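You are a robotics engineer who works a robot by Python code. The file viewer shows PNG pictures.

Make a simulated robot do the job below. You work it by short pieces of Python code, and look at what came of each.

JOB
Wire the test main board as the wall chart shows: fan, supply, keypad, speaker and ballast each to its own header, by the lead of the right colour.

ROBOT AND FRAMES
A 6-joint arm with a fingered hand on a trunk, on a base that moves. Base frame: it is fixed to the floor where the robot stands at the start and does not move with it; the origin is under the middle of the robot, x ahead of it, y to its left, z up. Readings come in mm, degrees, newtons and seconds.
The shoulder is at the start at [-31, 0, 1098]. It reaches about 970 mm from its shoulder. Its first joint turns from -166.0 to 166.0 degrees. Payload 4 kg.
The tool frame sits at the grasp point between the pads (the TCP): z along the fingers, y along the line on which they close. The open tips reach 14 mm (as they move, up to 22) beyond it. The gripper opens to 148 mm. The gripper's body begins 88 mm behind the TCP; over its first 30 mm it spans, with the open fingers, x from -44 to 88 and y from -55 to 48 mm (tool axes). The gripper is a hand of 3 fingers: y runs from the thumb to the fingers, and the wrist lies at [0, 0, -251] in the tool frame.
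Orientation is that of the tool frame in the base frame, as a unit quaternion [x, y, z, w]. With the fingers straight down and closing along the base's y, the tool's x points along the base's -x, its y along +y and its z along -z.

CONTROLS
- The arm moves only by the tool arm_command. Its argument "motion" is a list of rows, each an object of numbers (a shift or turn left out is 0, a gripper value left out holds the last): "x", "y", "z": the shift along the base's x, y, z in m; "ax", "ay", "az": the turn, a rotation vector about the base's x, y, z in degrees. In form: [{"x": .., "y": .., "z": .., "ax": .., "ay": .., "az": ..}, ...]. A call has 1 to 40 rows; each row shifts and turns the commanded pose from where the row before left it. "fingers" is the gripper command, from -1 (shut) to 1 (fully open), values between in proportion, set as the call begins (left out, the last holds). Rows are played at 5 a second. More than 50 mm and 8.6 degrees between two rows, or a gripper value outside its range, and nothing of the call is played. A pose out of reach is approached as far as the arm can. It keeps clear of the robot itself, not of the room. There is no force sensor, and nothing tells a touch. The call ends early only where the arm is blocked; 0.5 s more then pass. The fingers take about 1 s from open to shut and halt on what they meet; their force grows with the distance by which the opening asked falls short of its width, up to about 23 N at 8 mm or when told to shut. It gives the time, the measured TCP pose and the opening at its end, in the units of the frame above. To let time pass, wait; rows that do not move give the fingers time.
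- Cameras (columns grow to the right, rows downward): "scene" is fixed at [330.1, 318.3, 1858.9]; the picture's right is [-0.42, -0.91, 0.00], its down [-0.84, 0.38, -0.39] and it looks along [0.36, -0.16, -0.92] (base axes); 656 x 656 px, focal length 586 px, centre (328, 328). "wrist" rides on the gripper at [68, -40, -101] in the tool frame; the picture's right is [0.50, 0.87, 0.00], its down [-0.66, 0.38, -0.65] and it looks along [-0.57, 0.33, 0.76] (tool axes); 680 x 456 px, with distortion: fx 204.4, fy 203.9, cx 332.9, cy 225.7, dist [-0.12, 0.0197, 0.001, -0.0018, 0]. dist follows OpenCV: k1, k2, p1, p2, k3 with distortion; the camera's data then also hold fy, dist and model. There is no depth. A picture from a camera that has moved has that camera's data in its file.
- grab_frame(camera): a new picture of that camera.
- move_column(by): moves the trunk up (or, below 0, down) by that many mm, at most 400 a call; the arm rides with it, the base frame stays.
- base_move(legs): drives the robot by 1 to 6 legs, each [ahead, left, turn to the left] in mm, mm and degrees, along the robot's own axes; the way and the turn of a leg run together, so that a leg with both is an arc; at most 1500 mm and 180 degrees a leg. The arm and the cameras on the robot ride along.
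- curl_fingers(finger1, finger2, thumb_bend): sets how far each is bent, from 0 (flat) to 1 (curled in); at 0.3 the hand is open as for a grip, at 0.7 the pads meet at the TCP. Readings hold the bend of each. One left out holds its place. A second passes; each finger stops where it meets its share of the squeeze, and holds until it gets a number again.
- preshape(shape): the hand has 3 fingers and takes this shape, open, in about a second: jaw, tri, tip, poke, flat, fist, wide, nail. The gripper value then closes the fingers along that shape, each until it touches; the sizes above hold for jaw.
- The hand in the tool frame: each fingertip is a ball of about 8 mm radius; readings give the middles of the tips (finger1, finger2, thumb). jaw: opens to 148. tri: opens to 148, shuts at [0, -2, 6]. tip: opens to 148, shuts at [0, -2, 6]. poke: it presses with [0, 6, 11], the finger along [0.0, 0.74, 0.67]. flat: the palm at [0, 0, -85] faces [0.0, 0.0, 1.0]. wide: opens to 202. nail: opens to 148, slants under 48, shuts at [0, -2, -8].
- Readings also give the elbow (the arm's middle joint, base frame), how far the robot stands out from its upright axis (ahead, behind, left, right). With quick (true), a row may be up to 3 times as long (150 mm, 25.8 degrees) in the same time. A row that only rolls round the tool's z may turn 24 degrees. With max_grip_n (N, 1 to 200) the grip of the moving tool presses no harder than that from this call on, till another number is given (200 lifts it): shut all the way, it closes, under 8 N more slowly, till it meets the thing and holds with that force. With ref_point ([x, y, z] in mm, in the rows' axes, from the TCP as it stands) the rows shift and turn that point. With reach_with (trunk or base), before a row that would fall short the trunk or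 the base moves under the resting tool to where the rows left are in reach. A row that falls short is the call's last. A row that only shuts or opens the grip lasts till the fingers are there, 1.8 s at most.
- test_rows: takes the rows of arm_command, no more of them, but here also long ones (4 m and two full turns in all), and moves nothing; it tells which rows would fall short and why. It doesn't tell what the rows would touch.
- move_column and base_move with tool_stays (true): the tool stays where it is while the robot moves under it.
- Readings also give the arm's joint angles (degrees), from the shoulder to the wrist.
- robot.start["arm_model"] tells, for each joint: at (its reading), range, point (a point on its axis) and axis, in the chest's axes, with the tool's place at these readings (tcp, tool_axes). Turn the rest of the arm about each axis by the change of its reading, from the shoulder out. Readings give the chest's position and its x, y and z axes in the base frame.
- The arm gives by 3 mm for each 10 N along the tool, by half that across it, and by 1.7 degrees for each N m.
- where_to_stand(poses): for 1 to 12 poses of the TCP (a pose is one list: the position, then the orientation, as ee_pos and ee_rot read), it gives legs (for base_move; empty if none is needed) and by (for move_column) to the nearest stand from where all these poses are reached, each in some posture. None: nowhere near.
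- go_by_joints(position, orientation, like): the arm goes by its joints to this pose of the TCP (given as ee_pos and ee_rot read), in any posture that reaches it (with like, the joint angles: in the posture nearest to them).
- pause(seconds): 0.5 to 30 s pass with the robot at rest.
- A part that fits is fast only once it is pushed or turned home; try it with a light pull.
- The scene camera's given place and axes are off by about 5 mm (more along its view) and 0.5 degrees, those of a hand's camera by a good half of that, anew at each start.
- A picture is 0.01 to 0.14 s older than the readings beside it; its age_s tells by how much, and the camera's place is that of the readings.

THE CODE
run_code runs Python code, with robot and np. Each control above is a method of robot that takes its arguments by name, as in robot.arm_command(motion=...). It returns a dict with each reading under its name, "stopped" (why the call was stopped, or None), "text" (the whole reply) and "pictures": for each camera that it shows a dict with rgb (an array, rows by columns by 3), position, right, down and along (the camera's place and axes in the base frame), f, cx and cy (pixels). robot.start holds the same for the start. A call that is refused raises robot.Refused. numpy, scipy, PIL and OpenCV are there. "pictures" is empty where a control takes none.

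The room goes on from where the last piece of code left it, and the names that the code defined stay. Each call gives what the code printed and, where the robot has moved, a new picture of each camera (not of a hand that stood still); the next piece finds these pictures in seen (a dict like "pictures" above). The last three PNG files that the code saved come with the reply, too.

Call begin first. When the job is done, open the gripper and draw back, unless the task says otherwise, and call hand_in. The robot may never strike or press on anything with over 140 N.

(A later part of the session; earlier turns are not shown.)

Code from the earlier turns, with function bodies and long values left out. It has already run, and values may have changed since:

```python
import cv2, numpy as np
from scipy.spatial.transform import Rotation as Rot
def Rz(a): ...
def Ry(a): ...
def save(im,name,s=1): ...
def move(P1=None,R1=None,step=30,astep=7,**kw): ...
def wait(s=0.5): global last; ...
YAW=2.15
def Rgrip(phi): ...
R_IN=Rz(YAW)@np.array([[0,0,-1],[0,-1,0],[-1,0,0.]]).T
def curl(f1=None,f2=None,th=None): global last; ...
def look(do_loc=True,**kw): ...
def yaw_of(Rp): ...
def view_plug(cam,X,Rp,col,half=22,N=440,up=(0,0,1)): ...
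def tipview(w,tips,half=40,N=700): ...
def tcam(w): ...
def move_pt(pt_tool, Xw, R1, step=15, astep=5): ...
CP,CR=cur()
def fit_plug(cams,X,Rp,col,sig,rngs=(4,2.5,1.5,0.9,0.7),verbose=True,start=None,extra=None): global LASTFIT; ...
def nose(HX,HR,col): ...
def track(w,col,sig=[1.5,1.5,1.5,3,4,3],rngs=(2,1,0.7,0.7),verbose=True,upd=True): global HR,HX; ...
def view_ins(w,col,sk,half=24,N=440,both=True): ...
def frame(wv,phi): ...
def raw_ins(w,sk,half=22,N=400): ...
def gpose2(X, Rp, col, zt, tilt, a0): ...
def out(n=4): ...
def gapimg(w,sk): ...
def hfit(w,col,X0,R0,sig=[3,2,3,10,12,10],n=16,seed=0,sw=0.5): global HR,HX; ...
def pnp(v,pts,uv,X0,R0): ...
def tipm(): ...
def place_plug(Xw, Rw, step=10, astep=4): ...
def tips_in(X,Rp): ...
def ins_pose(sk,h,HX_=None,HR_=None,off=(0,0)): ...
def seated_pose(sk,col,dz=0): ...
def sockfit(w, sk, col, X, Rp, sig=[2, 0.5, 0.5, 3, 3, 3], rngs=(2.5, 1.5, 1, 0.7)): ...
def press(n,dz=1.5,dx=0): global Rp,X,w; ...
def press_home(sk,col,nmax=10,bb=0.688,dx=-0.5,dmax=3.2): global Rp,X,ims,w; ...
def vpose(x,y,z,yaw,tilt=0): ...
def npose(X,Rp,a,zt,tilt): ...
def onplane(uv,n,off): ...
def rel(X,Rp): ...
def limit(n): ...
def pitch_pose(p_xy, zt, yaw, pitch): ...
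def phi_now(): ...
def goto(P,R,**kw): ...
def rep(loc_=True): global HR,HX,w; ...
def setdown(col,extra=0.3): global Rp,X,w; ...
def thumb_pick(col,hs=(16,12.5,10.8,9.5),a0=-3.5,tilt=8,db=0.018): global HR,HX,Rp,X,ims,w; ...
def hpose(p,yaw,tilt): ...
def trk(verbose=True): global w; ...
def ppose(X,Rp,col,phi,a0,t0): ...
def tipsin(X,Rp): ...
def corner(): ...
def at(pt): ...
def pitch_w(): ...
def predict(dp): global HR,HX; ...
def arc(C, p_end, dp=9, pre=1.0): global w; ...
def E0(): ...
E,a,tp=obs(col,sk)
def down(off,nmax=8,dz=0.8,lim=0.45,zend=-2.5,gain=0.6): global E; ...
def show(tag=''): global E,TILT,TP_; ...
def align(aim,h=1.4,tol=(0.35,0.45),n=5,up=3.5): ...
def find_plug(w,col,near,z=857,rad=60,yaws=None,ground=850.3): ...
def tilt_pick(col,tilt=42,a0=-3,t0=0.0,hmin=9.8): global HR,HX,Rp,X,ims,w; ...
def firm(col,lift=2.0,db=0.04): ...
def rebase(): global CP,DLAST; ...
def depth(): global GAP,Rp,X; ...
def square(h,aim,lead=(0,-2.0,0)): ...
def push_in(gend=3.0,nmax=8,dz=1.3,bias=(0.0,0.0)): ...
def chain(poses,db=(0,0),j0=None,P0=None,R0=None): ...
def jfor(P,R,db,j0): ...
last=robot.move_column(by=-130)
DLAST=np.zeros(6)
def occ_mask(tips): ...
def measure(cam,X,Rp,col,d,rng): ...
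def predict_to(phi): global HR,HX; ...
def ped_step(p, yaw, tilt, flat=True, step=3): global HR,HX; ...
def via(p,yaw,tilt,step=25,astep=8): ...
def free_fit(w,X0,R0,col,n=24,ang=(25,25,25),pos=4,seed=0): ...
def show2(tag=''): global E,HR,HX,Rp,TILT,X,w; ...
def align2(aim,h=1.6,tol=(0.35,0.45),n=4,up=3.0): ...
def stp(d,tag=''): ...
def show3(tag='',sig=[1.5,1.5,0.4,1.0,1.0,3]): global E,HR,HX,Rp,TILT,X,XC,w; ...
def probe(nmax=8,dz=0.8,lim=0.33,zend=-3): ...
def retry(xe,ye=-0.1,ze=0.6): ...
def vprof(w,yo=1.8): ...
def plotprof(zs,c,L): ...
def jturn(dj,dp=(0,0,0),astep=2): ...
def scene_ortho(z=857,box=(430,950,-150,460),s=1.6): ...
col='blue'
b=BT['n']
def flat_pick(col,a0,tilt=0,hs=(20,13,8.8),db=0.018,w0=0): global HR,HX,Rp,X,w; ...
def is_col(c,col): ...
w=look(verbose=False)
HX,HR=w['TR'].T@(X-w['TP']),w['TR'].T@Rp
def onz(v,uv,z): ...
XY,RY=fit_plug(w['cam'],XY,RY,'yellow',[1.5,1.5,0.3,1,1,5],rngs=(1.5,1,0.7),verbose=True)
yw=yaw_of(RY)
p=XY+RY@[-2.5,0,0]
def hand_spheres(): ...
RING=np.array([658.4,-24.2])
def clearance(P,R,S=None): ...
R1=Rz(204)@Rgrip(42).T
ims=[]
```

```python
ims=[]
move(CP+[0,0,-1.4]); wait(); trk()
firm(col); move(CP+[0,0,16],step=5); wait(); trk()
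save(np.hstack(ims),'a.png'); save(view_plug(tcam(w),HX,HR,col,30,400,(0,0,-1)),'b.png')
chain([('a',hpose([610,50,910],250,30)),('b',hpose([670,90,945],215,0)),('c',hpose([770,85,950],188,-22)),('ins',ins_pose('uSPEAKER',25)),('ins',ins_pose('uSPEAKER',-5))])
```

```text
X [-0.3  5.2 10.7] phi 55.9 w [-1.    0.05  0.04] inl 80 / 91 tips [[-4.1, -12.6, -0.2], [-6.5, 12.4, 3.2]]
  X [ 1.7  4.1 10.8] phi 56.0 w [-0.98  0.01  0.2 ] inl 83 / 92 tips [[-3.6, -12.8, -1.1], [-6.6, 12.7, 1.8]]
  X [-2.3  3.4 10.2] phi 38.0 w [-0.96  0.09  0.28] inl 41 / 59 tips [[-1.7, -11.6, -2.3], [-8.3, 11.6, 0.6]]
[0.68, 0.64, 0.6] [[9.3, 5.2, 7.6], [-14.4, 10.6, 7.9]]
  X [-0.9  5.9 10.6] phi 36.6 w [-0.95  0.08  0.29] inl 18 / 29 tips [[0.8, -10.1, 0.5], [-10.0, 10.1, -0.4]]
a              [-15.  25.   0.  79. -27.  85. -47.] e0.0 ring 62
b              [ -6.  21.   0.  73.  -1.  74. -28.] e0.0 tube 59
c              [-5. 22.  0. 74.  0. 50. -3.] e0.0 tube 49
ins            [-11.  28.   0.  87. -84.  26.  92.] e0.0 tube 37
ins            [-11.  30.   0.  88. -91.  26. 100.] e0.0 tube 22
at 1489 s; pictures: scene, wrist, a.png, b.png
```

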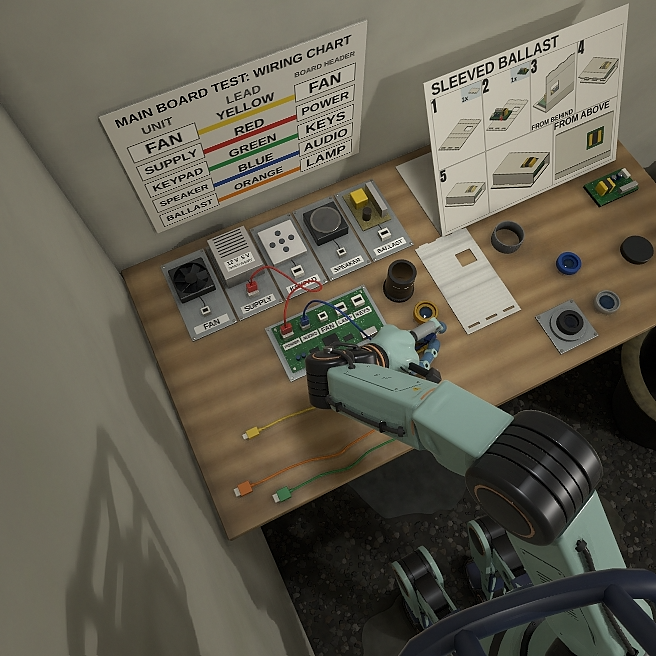

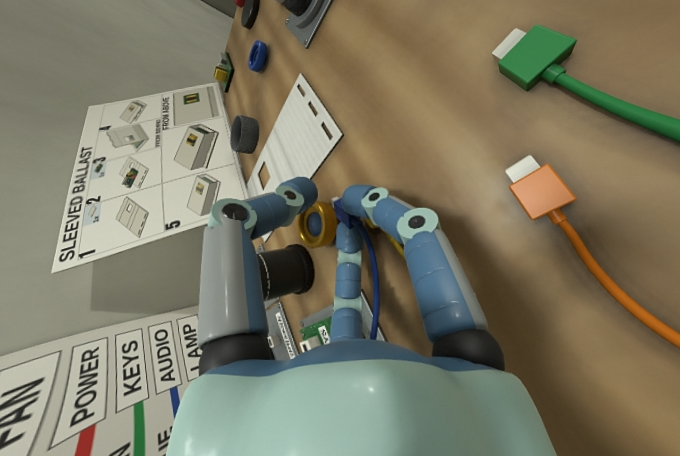

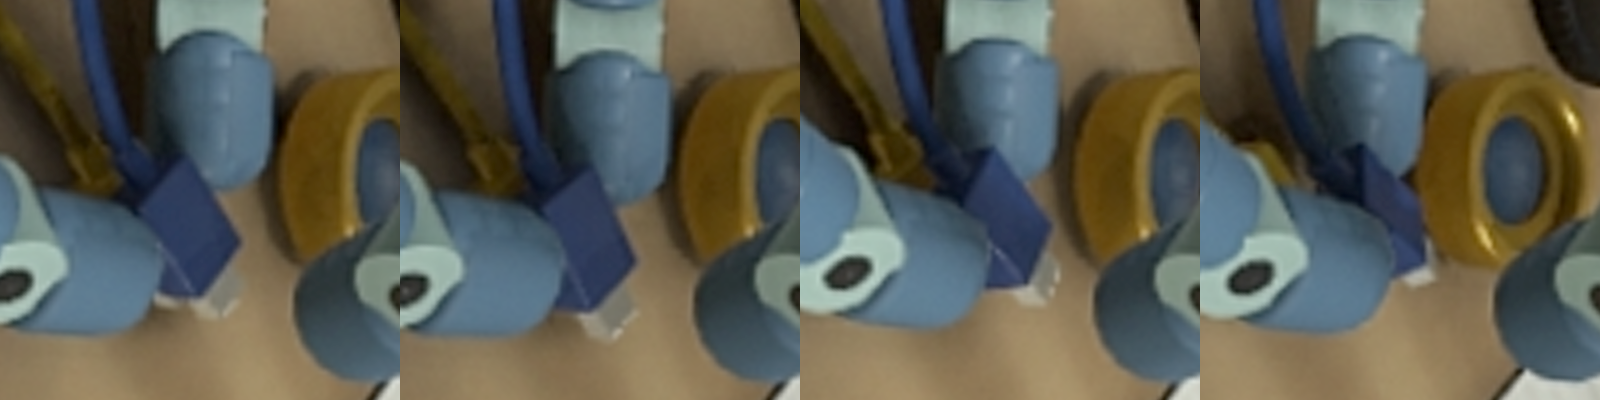

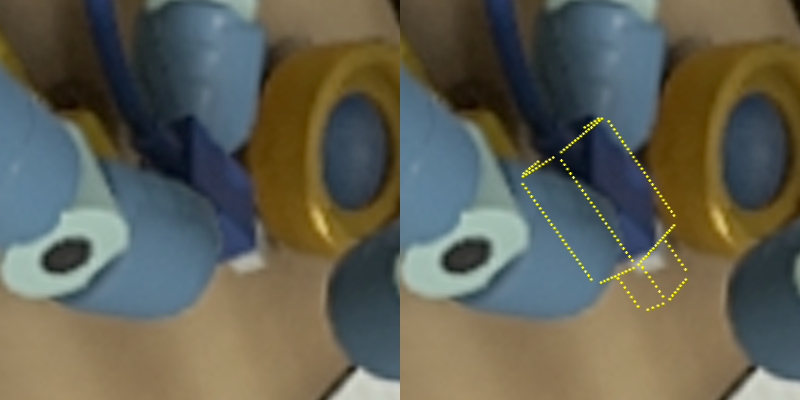

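```python
w=look(verbose=False); print(last['bend'],last['fingertips'])
c=tcam(w); wt=dict(cam=c)
tips=np.array(last['fingertips'][:2]); R0=frame(tips[1]-tips[0],50); X0=tips.mean(0)-R0@[-4,0,0.5]
n_,HX,HR=free_fit(wt,X0,R0,col,n=40,ang=(20,15,15),pos=3)
print(n_,HX.round(1),HR.round(2),phi_now(),((tips-HX)@HR).round(1))
save(view_plug(c,HX,HR,col,25,500,(0,0,-1)),'b.png')
```

```text
[0.68, 0.64, 0.6] [[8.6, 4.1, 7.7], [-11.6, 14.9, 7.9], [-0.3, -26.0, 5.9]]
63 [-3.8  8.  13.4] [[-0.28 -0.79 -0.54]
 [-0.43  0.61 -0.67]
 [ 0.86  0.04 -0.51]] 63.273460324214675 [[ -6.7 -12.4  -1.2]
 [ -5.5  10.2   2.4]]
at 1489 s; pictures: b.png
```

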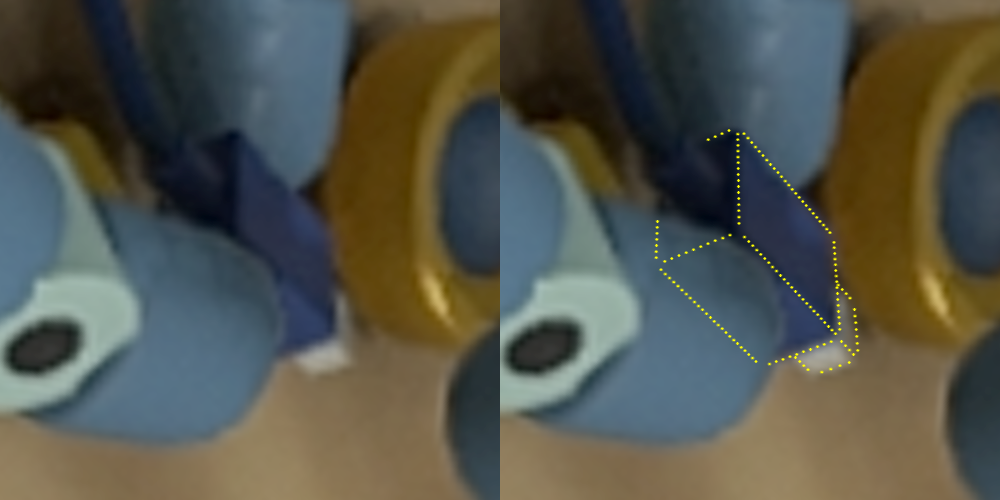

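```python
ims=[]
move(CP+[0,8,10],step=6); wait(1.5); w=look(verbose=False); track(w,col,sig=[1.5,1.5,1.5,4,4,4]); print(last['bend'],last['fingertips'][:2])
wait(1.5); w=look(verbose=False); track(w,col,sig=[1.5,1.5,1.5,4,4,4]); print(last['bend'],last['fingertips'][:2])
save(view_plug(tcam(w),HX,HR,col,25,500,(0,0,-1)),'b.png')
P_,R_=ins_pose('uSPEAKER',25); print(Rot.from_matrix(R_@Rgrip(-31)).as_euler('ZYX',degrees=True))
chain([('a',hpose([610,50,910],250,30)),('b',hpose([670,90,945],200,0)),('c',hpose([770,85,950],165,-15)),('ins',ins_pose('uSPEAKER',25)),('ins',ins_pose('uSPEAKER',-5))])
```

```text
X [-3.5  7.9 13. ] phi 64.1 w [-0.79  0.61  0.03] inl 63 / 77 tips [[-6.4, -12.1, -1.3], [-4.6, 11.7, 1.3]]
[0.68, 0.64, 0.6] [[8.6, 4.1, 7.7], [-12.2, 16.0, 8.8]]
  X [-3.4  7.8 12.9] phi 64.3 w [-0.79  0.61  0.03] inl 61 / 74 tips [[-6.3, -12.0, -1.3], [-4.5, 11.8, 1.3]]
[0.68, 0.64, 0.6] [[8.6, 4.1, 7.7], [-12.2, 16.0, 8.8]]
[149.5   -5.05 -16.47]
a              [-15.  24.   0.  79. -27.  85. -47.] e0.0 ring 62
b              [ -6.  21.   0.  73.  -1.  74. -13.] e0.0 tube 55
c              [-8. 28.  0. 62. -8. 65. 26.] e0.0 tube 50
ins            [-4. 32.  0. 66. -6. 40. 44.] e0.0 tube 44
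ins            [-4. 33.  0. 69. -6. 37. 44.] e0.0 tube 32
at 1493 s; pictures: scene, wrist, b.png
```

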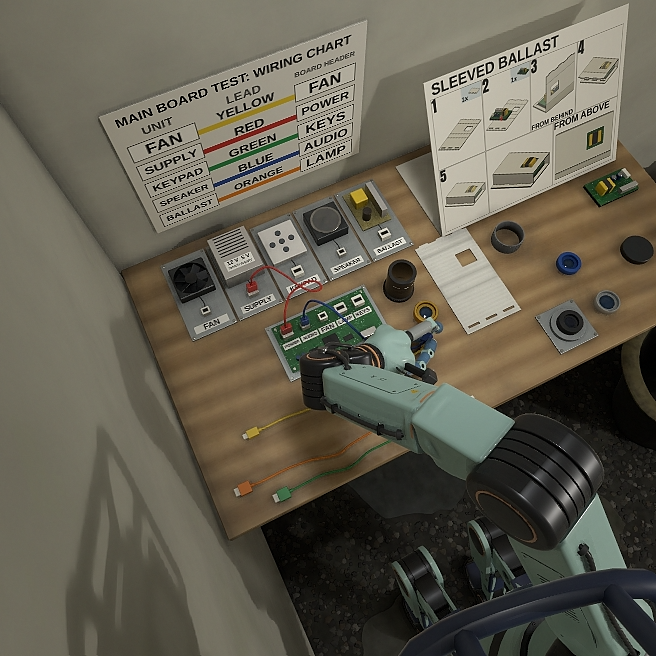

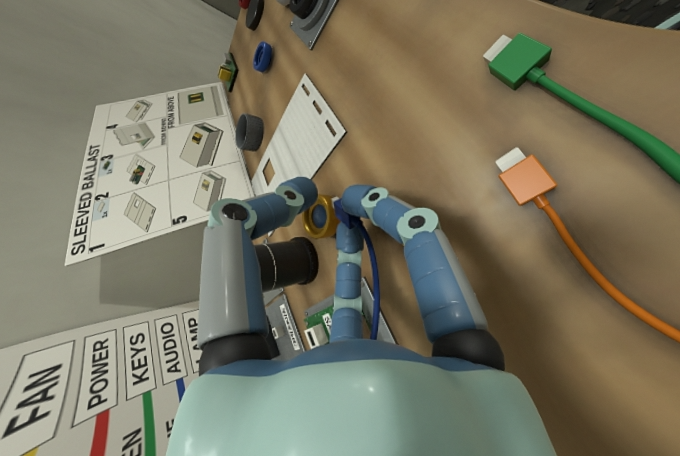

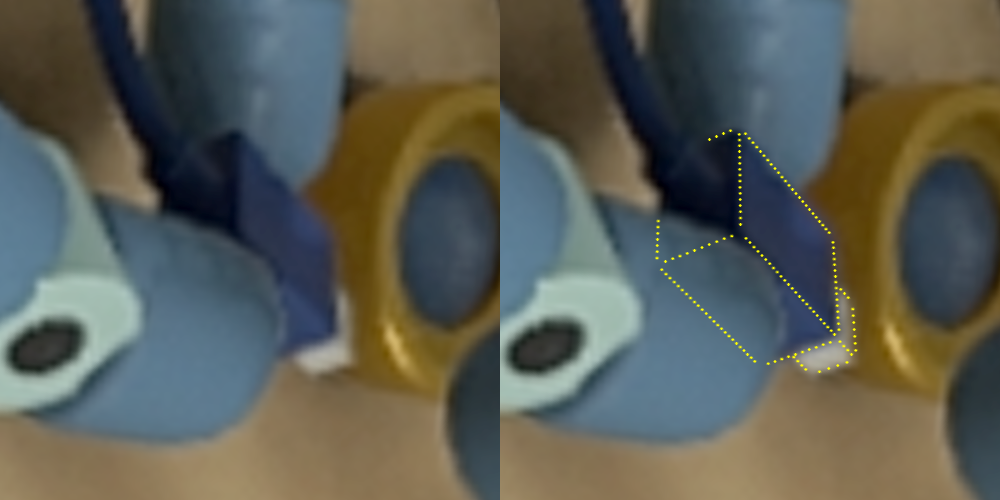

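```python
sk='uSPEAKER'; ims=[]; raws=[]; W=[]
via([612,50,910],250,30); via([670,90,945],200,0); wait(); w=look(verbose=False); track(w,col,sig=[1.5,1.5,1.5,4,4,4]); W.append(w['rgb'])
via([770,85,950],165,-15); wait(); w=look(verbose=False); track(w,col,sig=[1.5,1.5,1.5,4,4,4]); W.append(w['rgb'])
if LASTFIT['inl']>40:
    goto(*ins_pose(sk,22,off=(-2,-6)),step=15); wait(); show3('',[1.5,1.5,1.5,4,4,4]); print(last['joint angles'],w['nf']); out()
save(np.vstack(W),'b.png')
```

```text
X [-2.8  7.4 11.6] phi 66.7 w [-0.73  0.69  0.03] inl 59 / 71 tips [[-5.8, -12.0, -2.4], [-3.6, 11.2, -0.1]]
  X [-3.1  7.7 11.5] phi 65.2 w [-0.69  0.72  0.08] inl 57 / 65 tips [[-5.4, -12.0, -1.1], [-4.6, 12.0, 1.4]]
 E [ 0.  -7.3 20.8] ifrim [  7.34 -24.57] tilt [-1.8  1.1  2.4] tips [[-4.9, -12.0, -1.8], [-4.5, 11.5, 2.1]] inl 44 elev 48 d [ 0.6  0.8 -1.9]
[-4.4, 31.7, 0.0, 67.0, -10.8, 39.3, 57.0] 35
at 1501 s; pictures: scene, wrist, a.png, b.png
```

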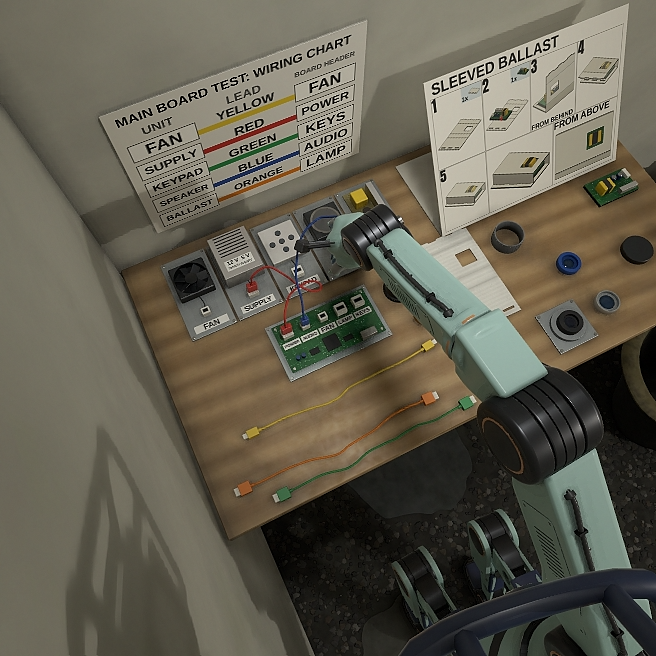

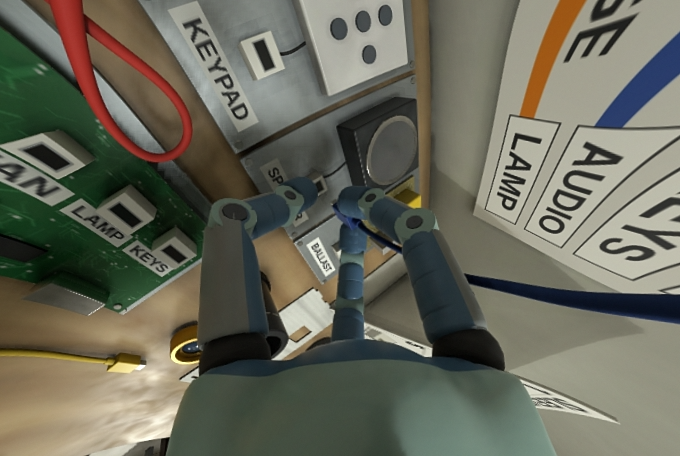

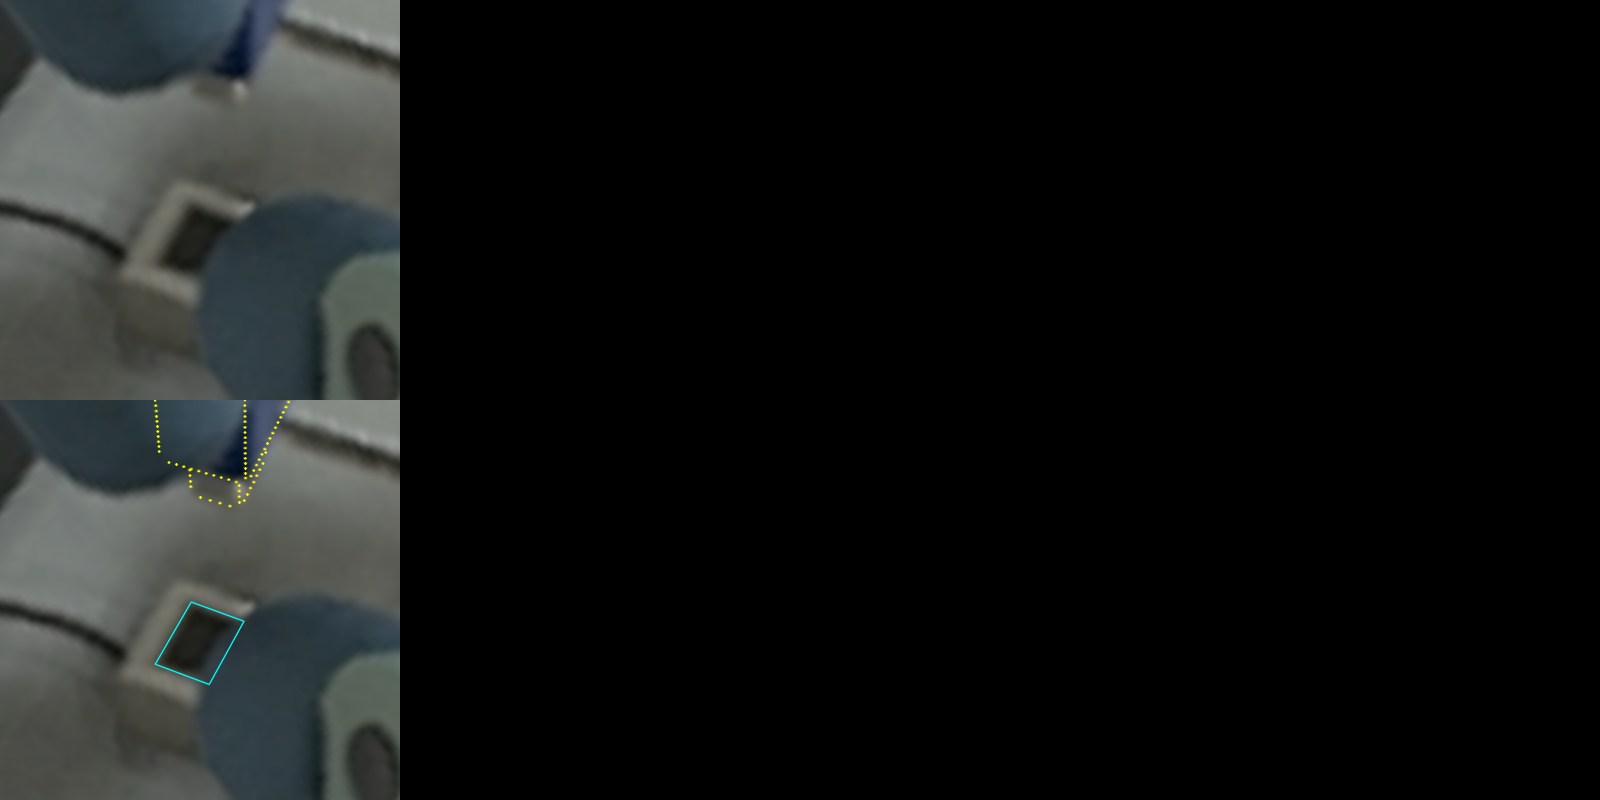

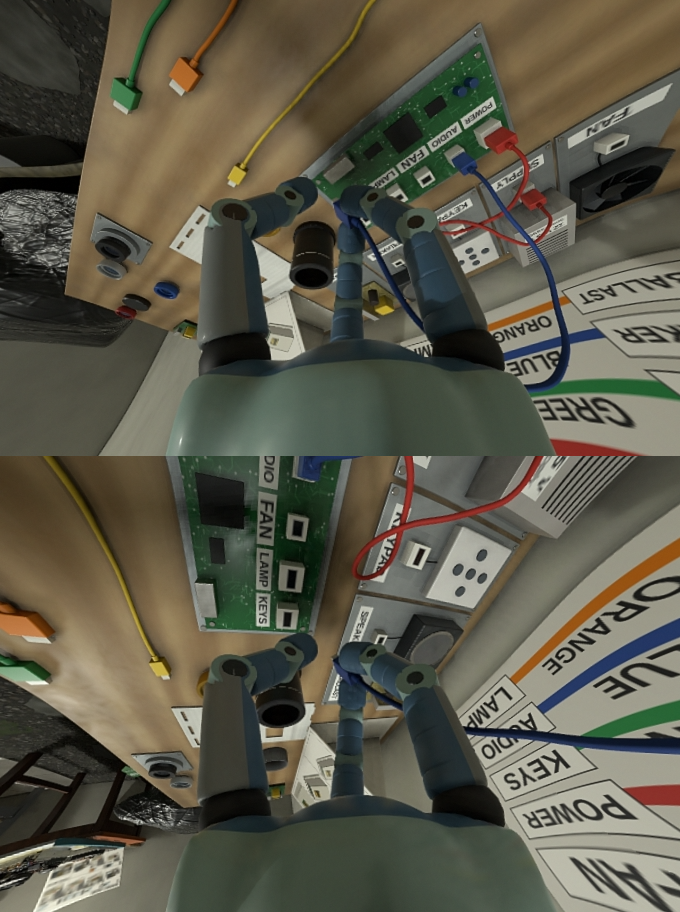

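```python
ims=[];raws=[]; sg=[1.5,1.5,1.5,3,3,3]
def aim(e,tilt,step=4,astep=2.5):
    pt=nose(HX,HR,col); R1=Rot.from_rotvec(tilt,degrees=True).as_matrix()@R_IN@(w['TR']@HR).T@CR
    move_pt(pt,CP+CR@pt+Rz(YAW)@(np.array(e,float)-E),R1,step=step,astep=astep); wait()
aim([-1.5,-1.5,9],[-8,12,0]); show3('',sg); show3('',sg)
aim([-1.5,-1.5,3.5],[-8,12,0]); show3('',sg)
save(np.hstack([raw_ins(w,sk,22,600),view_ins(w,col,sk,22,600,False)]),'b.png'); print(last['bend'],last['fingertips'][:2])
```

```text
E [-2.52 -2.47  9.07] ifrim [ -1.32 -11.49] tilt [-9.1 11.5  2.2] tips [[-6.4, -13.0, -0.5], [-4.5, 12.0, 1.2]] inl 43 elev 45 d [-0.4  0.6 -1.6]
 E [-2.56 -2.72  9.02] ifrim [ -1.36 -11.71] tilt [-9.7 11.6  2.6] tips [[-6.6, -13.0, -0.6], [-4.5, 12.0, 1.3]] inl 43 elev 45 d [-0.4  0.6 -1.6]
 E [-1.96 -1.5   4.14] ifrim [-1.64 -5.45] tilt [-7.8 12.8  1.3] tips [[-6.6, -13.0, -0.9], [-4.5, 12.0, 1.5]] inl 51 elev 46 d [-0.6  0.5 -1. ]
[0.7, 0.64, 0.6] [[6.8, 0.5, 5.8], [-10.5, 18.6, 8.4]]
at 1504 s; pictures: scene, wrist, b.png
```

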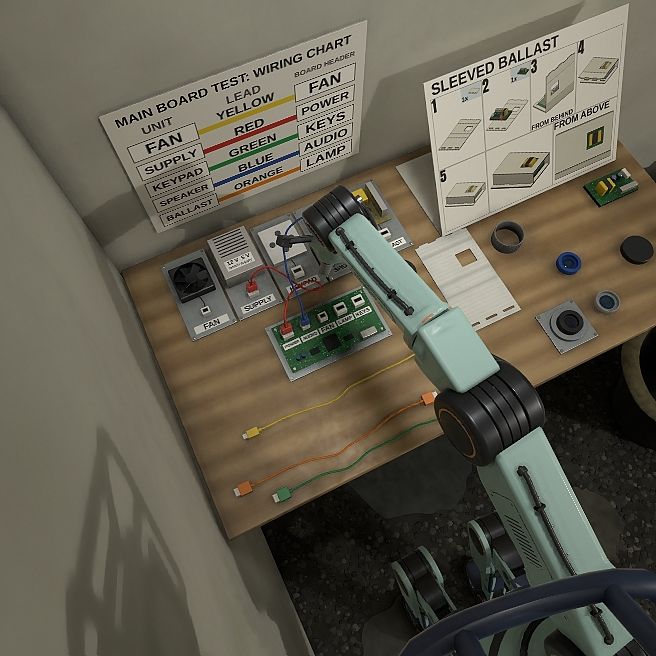

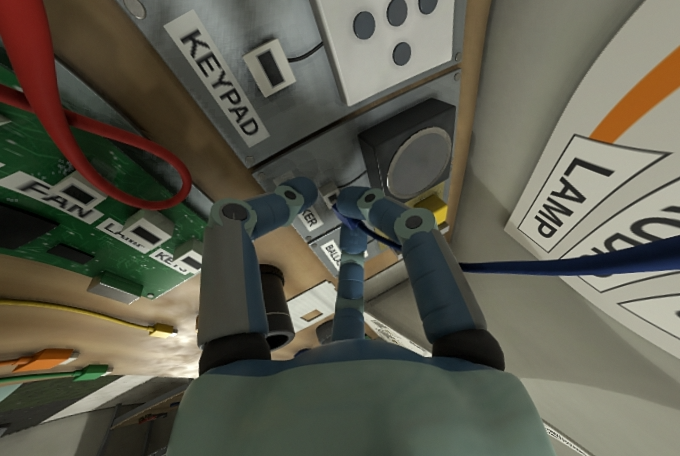

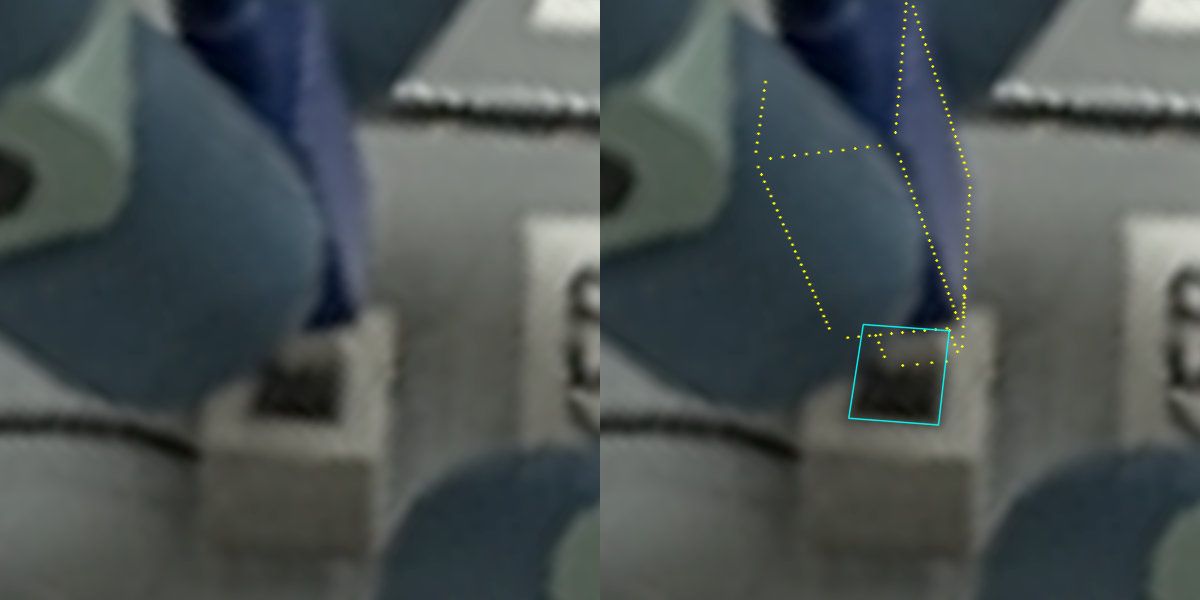

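```python
ims=[];raws=[]
move(CP+[0.4,0,-2.8]); wait(); show3('',[1,1,1,2,2,2]); H0=HX.copy(); d0=w['d'][2]
for i in range(4):
    move(CP+[0,0,-0.9]); wait(); show3('',[1,1,1,2,2,2]); up=(w['TR']@(HX-H0))@(w['TR']@-HR[:,0]); print('    up %.2f'%up,(w['TR']@(nose(HX,HR,col))).round(1))
    if up>0.45 or E[2]<-0.3: break
ims=ims[-4:];raws=raws[-4:];out(4); print(last['bend'],last['fingertips'][:2])
```

```text
E [-0.93 -1.85  1.18] ifrim [-0.84 -2.97] tilt [-7.2 13.   1.5] tips [[-6.5, -13.1, -0.9], [-4.6, 11.9, 1.6]] inl 52 elev 46 d [ 0.1  0.1 -1.2]
 E [-1.6  -1.63  0.43] ifrim [-1.57 -2.04] tilt [-7.6 12.6  2.2] tips [[-6.4, -13.2, -1.0], [-4.1, 11.6, 1.7]] inl 48 elev 46 d [-0.8  0.5 -1.1]
    up 0.10 [  2.2 -13.1 -25.9]
 E [-1.59 -1.77  0.47] ifrim [-1.55 -2.22] tilt [-7.9 12.6  2.5] tips [[-6.5, -13.1, -1.0], [-4.0, 11.6, 1.8]] inl 48 elev 46 d [-0.8  0.5 -0.2]
    up 0.13 [  2.2 -13.3 -25.8]
 E [-1.61 -1.92  0.28] ifrim [-1.59 -2.18] tilt [-8.1 12.9  2.9] tips [[-6.4, -13.3, -1.0], [-3.8, 11.4, 1.9]] inl 48 elev 46 d [-0.9  0.7  0.3]
    up 0.30 [  2.3 -13.6 -25.6]
 E [-1.54 -2.32 -0.18] ifrim [-1.55 -2.14] tilt [-8.4 13.9  3.5] tips [[-6.2, -12.7, -0.4], [-4.7, 11.3, 2.9]] inl 46 elev 46 d [-1.   0.7  0.1]
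    up 0.90 [  2.4 -14.  -25. ]
[0.71, 0.64, 0.6] [[6.1, 1.3, 5.4], [-10.4, 19.1, 7.1]]
at 1509 s; pictures: scene, wrist, a.png
```

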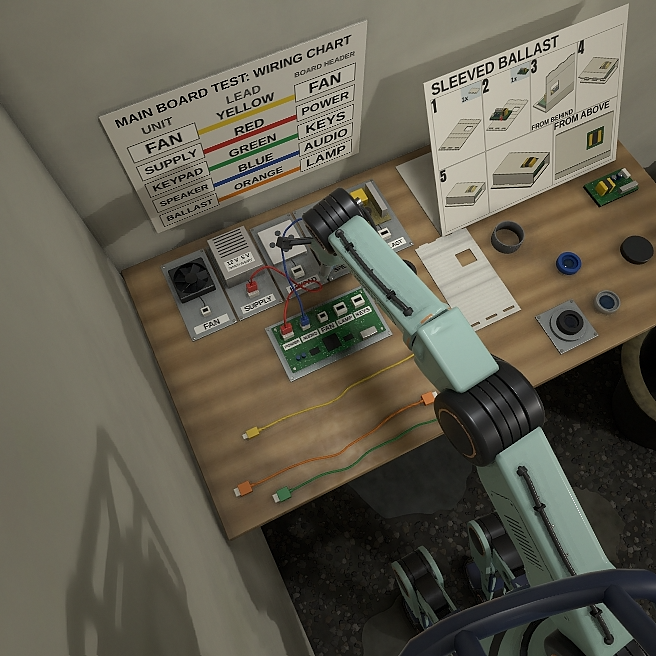

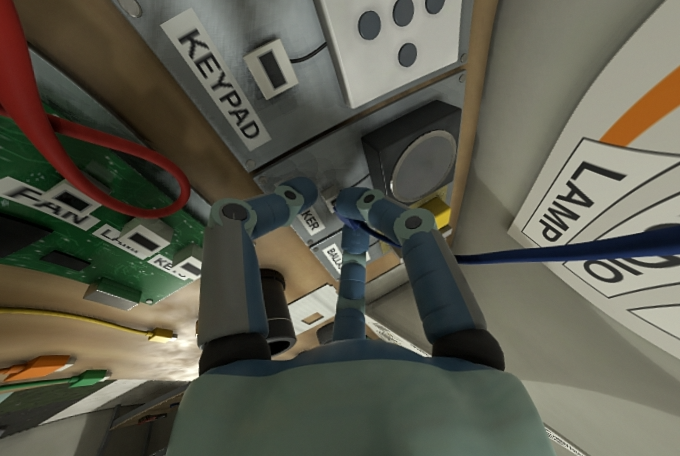

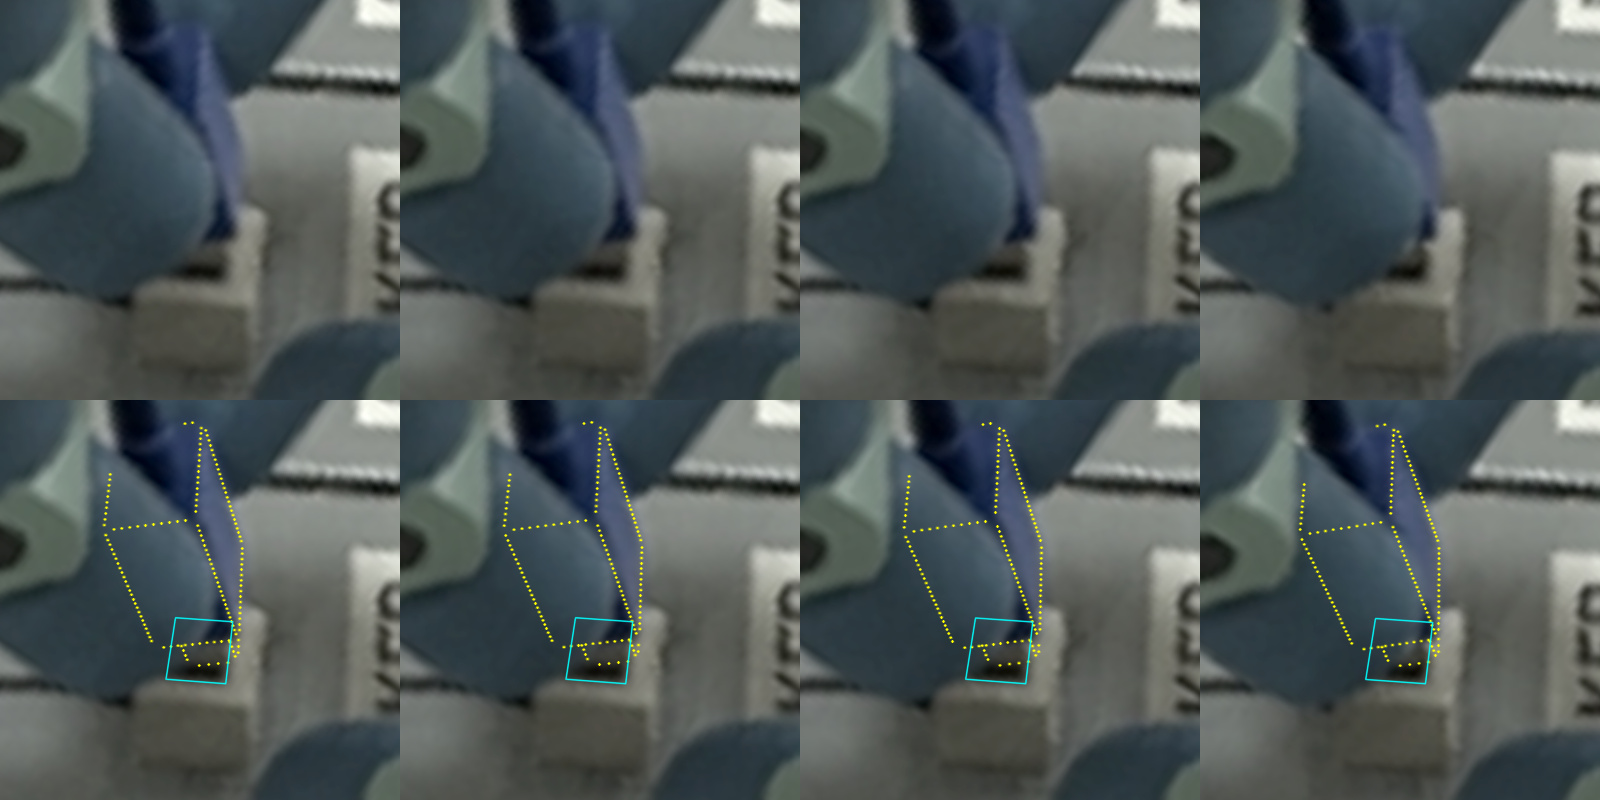

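```python
ims=[];raws=[]; s2=[1,1,1,2,2,2]
move(CP+[0,0,1.9]); wait(); show3('unload',s2)
for d in ([0.9,1.1,0],[0.9,1.1,-0.2],[0.6,0.7,-0.3]):
    move(CP+d); wait(); show3('',s2); print('   in hand',(w['TR']@nose(HX,HR,col)).round(1))
out(4); print(last['bend'],last['fingertips'][:2])
```

```text
unload E [-2.2  -2.29  1.14] ifrim [-2.11 -3.39] tilt [-8.3 14.1  3.7] tips [[-5.1, -13.8, 2.1], [-5.6, 10.4, 0.9]] inl 9 elev 46 d [-1.   0.9 -0.6]
 E [-0.68 -1.47  1.87] ifrim [-0.54 -3.29] tilt [-8.7 14.7  4.1] tips [[-5.2, -13.8, 2.0], [-5.6, 10.4, 1.0]] inl 11 elev 46 d [-0.1  0.8  0. ]
   in hand [  1.5 -14.3 -24.8]
 E [-0.75 -0.71  1.  ] ifrim [-0.67 -1.68] tilt [-9.1 15.6  4.4] tips [[-5.3, -13.8, 1.8], [-5.5, 10.4, 0.9]] inl 10 elev 46 d [-0.6  0.7 -0.7]
   in hand [  1.  -14.5 -24.7]
 E [-0.63 -0.02  1.13] ifrim [-0.55 -1.12] tilt [-9.6 16.6  4.8] tips [[-5.5, -13.1, 1.9], [-5.4, 10.4, 1.0]] inl 13 elev 46 d [-0.8  0.9 -0.5]
   in hand [  0.7 -14.8 -24.5]
[0.72, 0.64, 0.6] [[3.3, -0.7, 4.4], [-8.6, 19.4, 7.0]]
at 1513 s; pictures: scene, wrist, a.png
```

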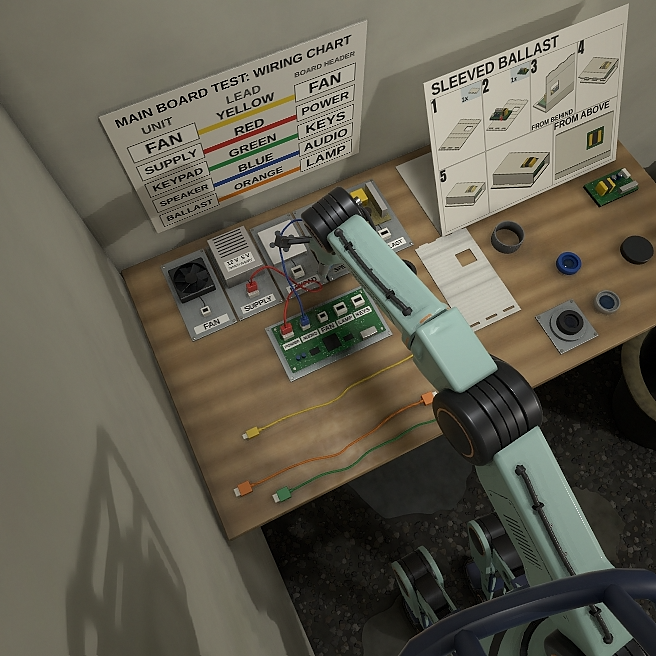

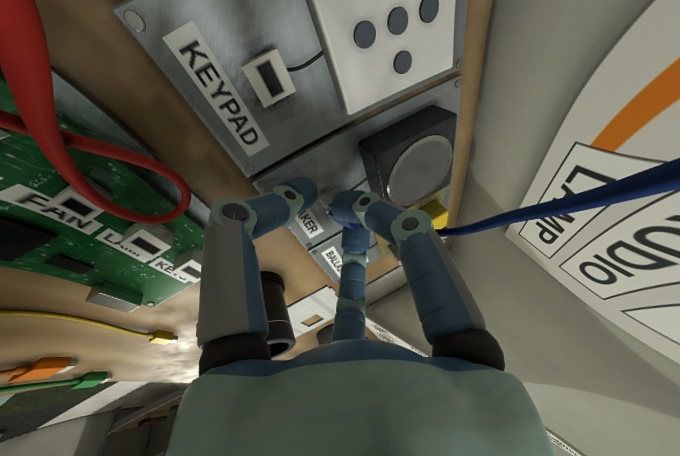

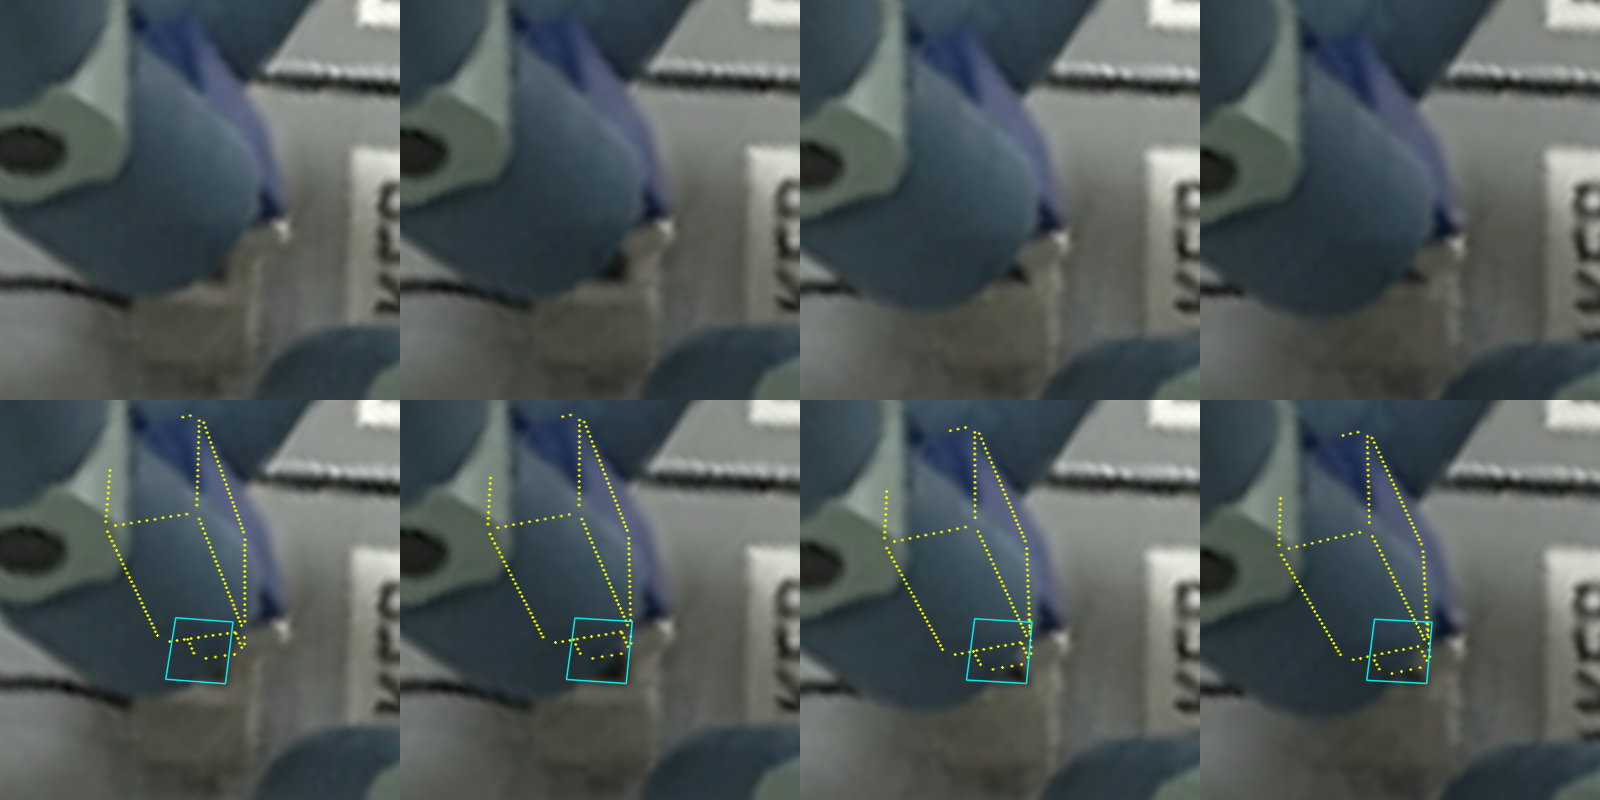

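```python
W=[]
move(CP+[-4,0,20],step=8)
via([790,75,920],160,-12,step=20,astep=5); wait(); w=look(verbose=False); W.append(tipview(w,[],50,400)); print(last['fingertips'][:2])
via([690,100,915],190,0,step=20,astep=6); via([615,90,890],215,15,step=20,astep=6); wait(); w=look(verbose=False); W.append(tipview(w,[],50,400)); print(last['fingertips'][:2])
save(np.hstack(W),'a.png')
```

```text
[[3.3, -0.7, 4.4], [-8.6, 19.4, 7.0]]
[[3.3, -0.7, 4.4], [-8.6, 19.4, 7.0]]
at 1520 s; pictures: scene, wrist, a.png
```

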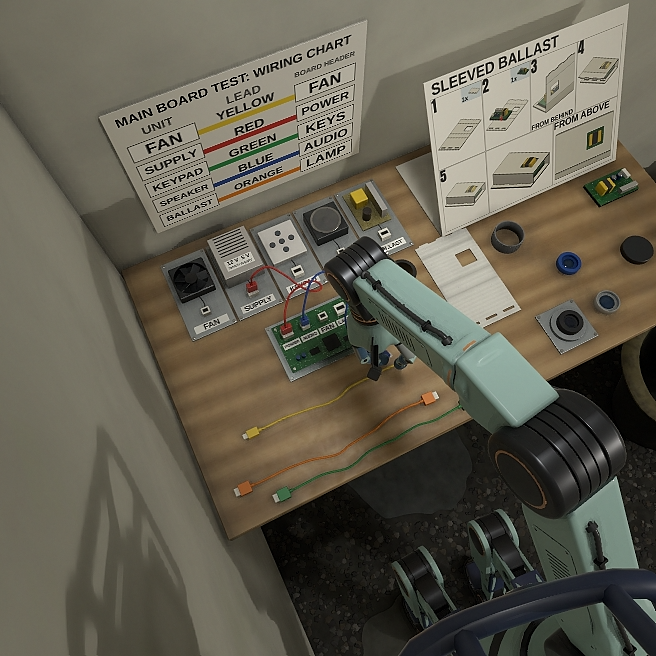

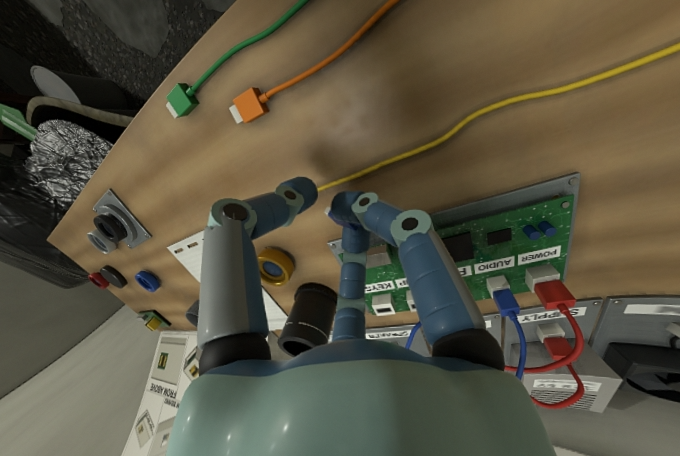

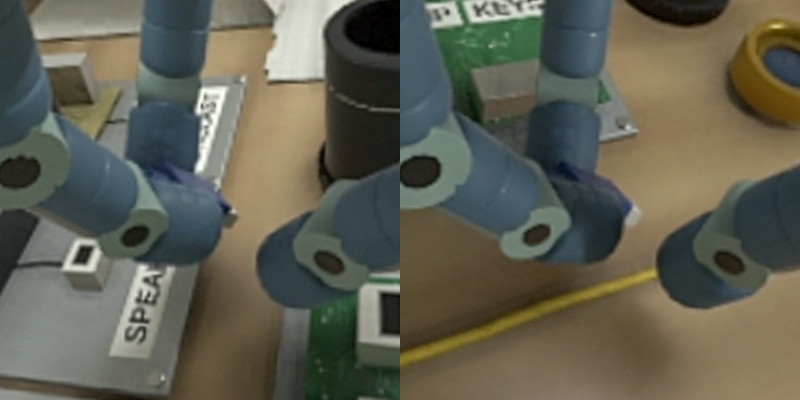

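```python
tips=np.array(last['fingertips'][:2]); wv=tips[1]-tips[0]; wv/=np.linalg.norm(wv)
z_=np.array([0,0,1.])-wv*wv[2]; z_/=np.linalg.norm(z_); h_=np.cross(z_,wv); h_*=np.sign(-h_[0])
a_=np.cos(np.radians(45))*z_+np.sin(np.radians(45))*h_; HR=np.stack([a_,wv,np.cross(a_,wv)],1); HX=tips.mean(0)+5*a_
R1=Rz(255)@Ry(22)@HR.T; S=hand_spheres(); zl=((S[:,:3]-tips.mean(0))@R1.T)[:,2]-S[:,3]; print(zl.min(),Rot.from_matrix(R1).as_euler('ZYX',degrees=True))
zt=850.4+max(12.0,-zl.min()+1.0)
move_pt(tipm(),np.array([615,95,zt+10])-DLAST[:3],R1,step=10,astep=5); wait(); w=look(); W=[tipview(w,[],50,400)]
move(CP+[0,0,zt-at(tipm())[2]],step=3); wait(); w=look(verbose=False); W.append(tipview(w,[],50,400))
curl(0.62,0.62,0.6); wait(); w=look(verbose=False); W.append(tipview(w,[],50,400))
move(CP+[0,0,22],step=6); wait(); w=look(); W.append(tipview(w,[],50,400))
save(np.hstack(W),'a.png')
```

```text
-8.0 [ 108.32   22.84 -173.06]
loc [-3.46  0.2  -0.11  0.17 -0.22  0.08] inl 31 / 34 med 0.13
loc [-3.45  0.17 -2.4   0.19 -0.2  -0.38] inl 27 / 33 med 0.17
at 1528 s; pictures: scene, wrist, a.png
```

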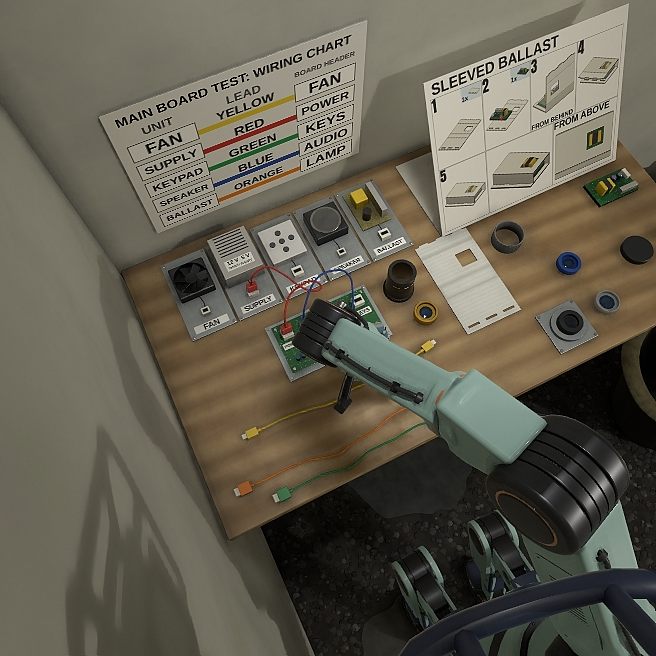

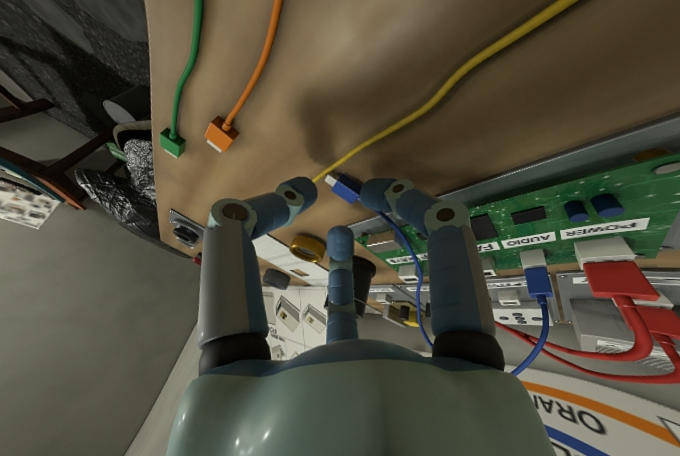

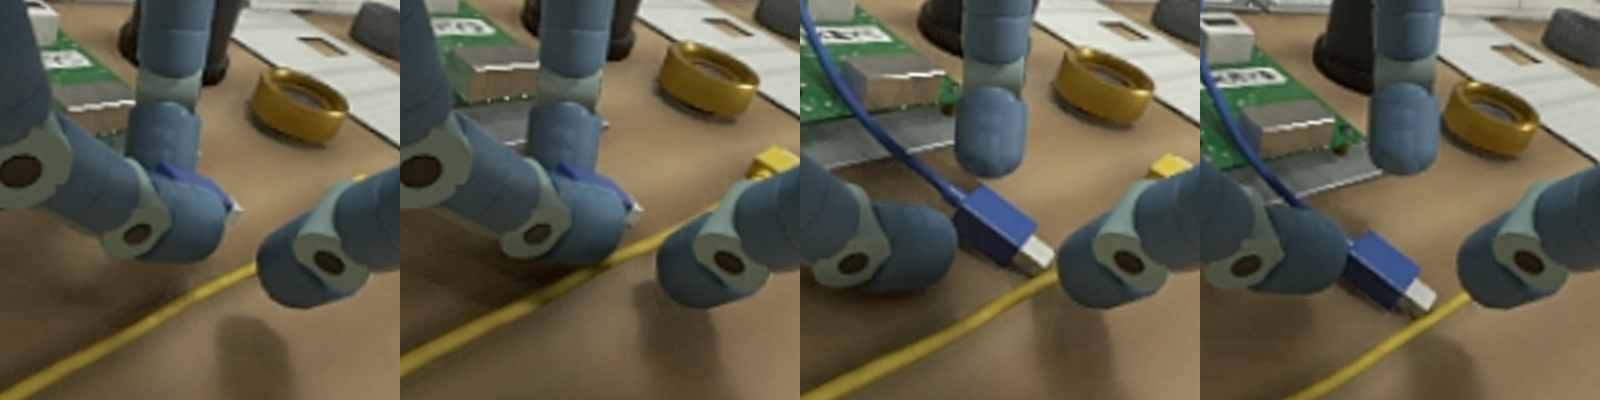

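```python
X,Rp=find_plug(w,'blue',(612,90),z=858,rad=35,yaws=range(150,250,15))
save(view_plug(w['cam'],X,Rp,'blue',30,450),'a.png')
P_,R_=gpose2(X,Rp,col,860.2,42,-4); S=hand_spheres(); Xs=S[:,:3]@R_.T+P_
print(np.c_[Xs.round(0),Xs[:,2].round(0)-S[:,3]]); chain([('pick',(P_,R_))])
```

```text
multi [607.1  89.9 856.5] [-159.6    7.9    0.5] (96, 103) lowest 850.3
[[ 615.  173.  981.  964.]
 [ 640.  161.  983.  969.]
 [ 681.  117.  956.  902.]
 [ 715.  130.  997.  947.]
 [ 766.  149. 1057.  982.]
 [ 606.  111.  858.  850.]
 [ 611.  122.  860.  850.]
 [ 616.  133.  862.  850.]
 [ 626.  142.  872.  861.]
 [ 636.  150.  882.  870.]
 [ 651.  148.  903.  891.]
 [ 619.   74.  859.  851.]
 [ 630.   69.  860.  850.]
 [ 641.   64.  862.  850.]
 [ 654.   64.  872.  861.]
 [ 668.   64.  883.  871.]
 [ 678.   74.  903.  891.]
 [ 586.   81.  884.  876.]
 [ 583.   80.  896.  886.]
 [ 581.   79.  908.  896.]
 [ 588.   82.  923.  912.]
 [ 595.   85.  937.  925.]
 [ 616.   93.  949.  937.]]
pick           [-10.  50.   0.  44.  -9. 116. -10.] e0.0 ring 53
at 1528 s; pictures: a.png
```

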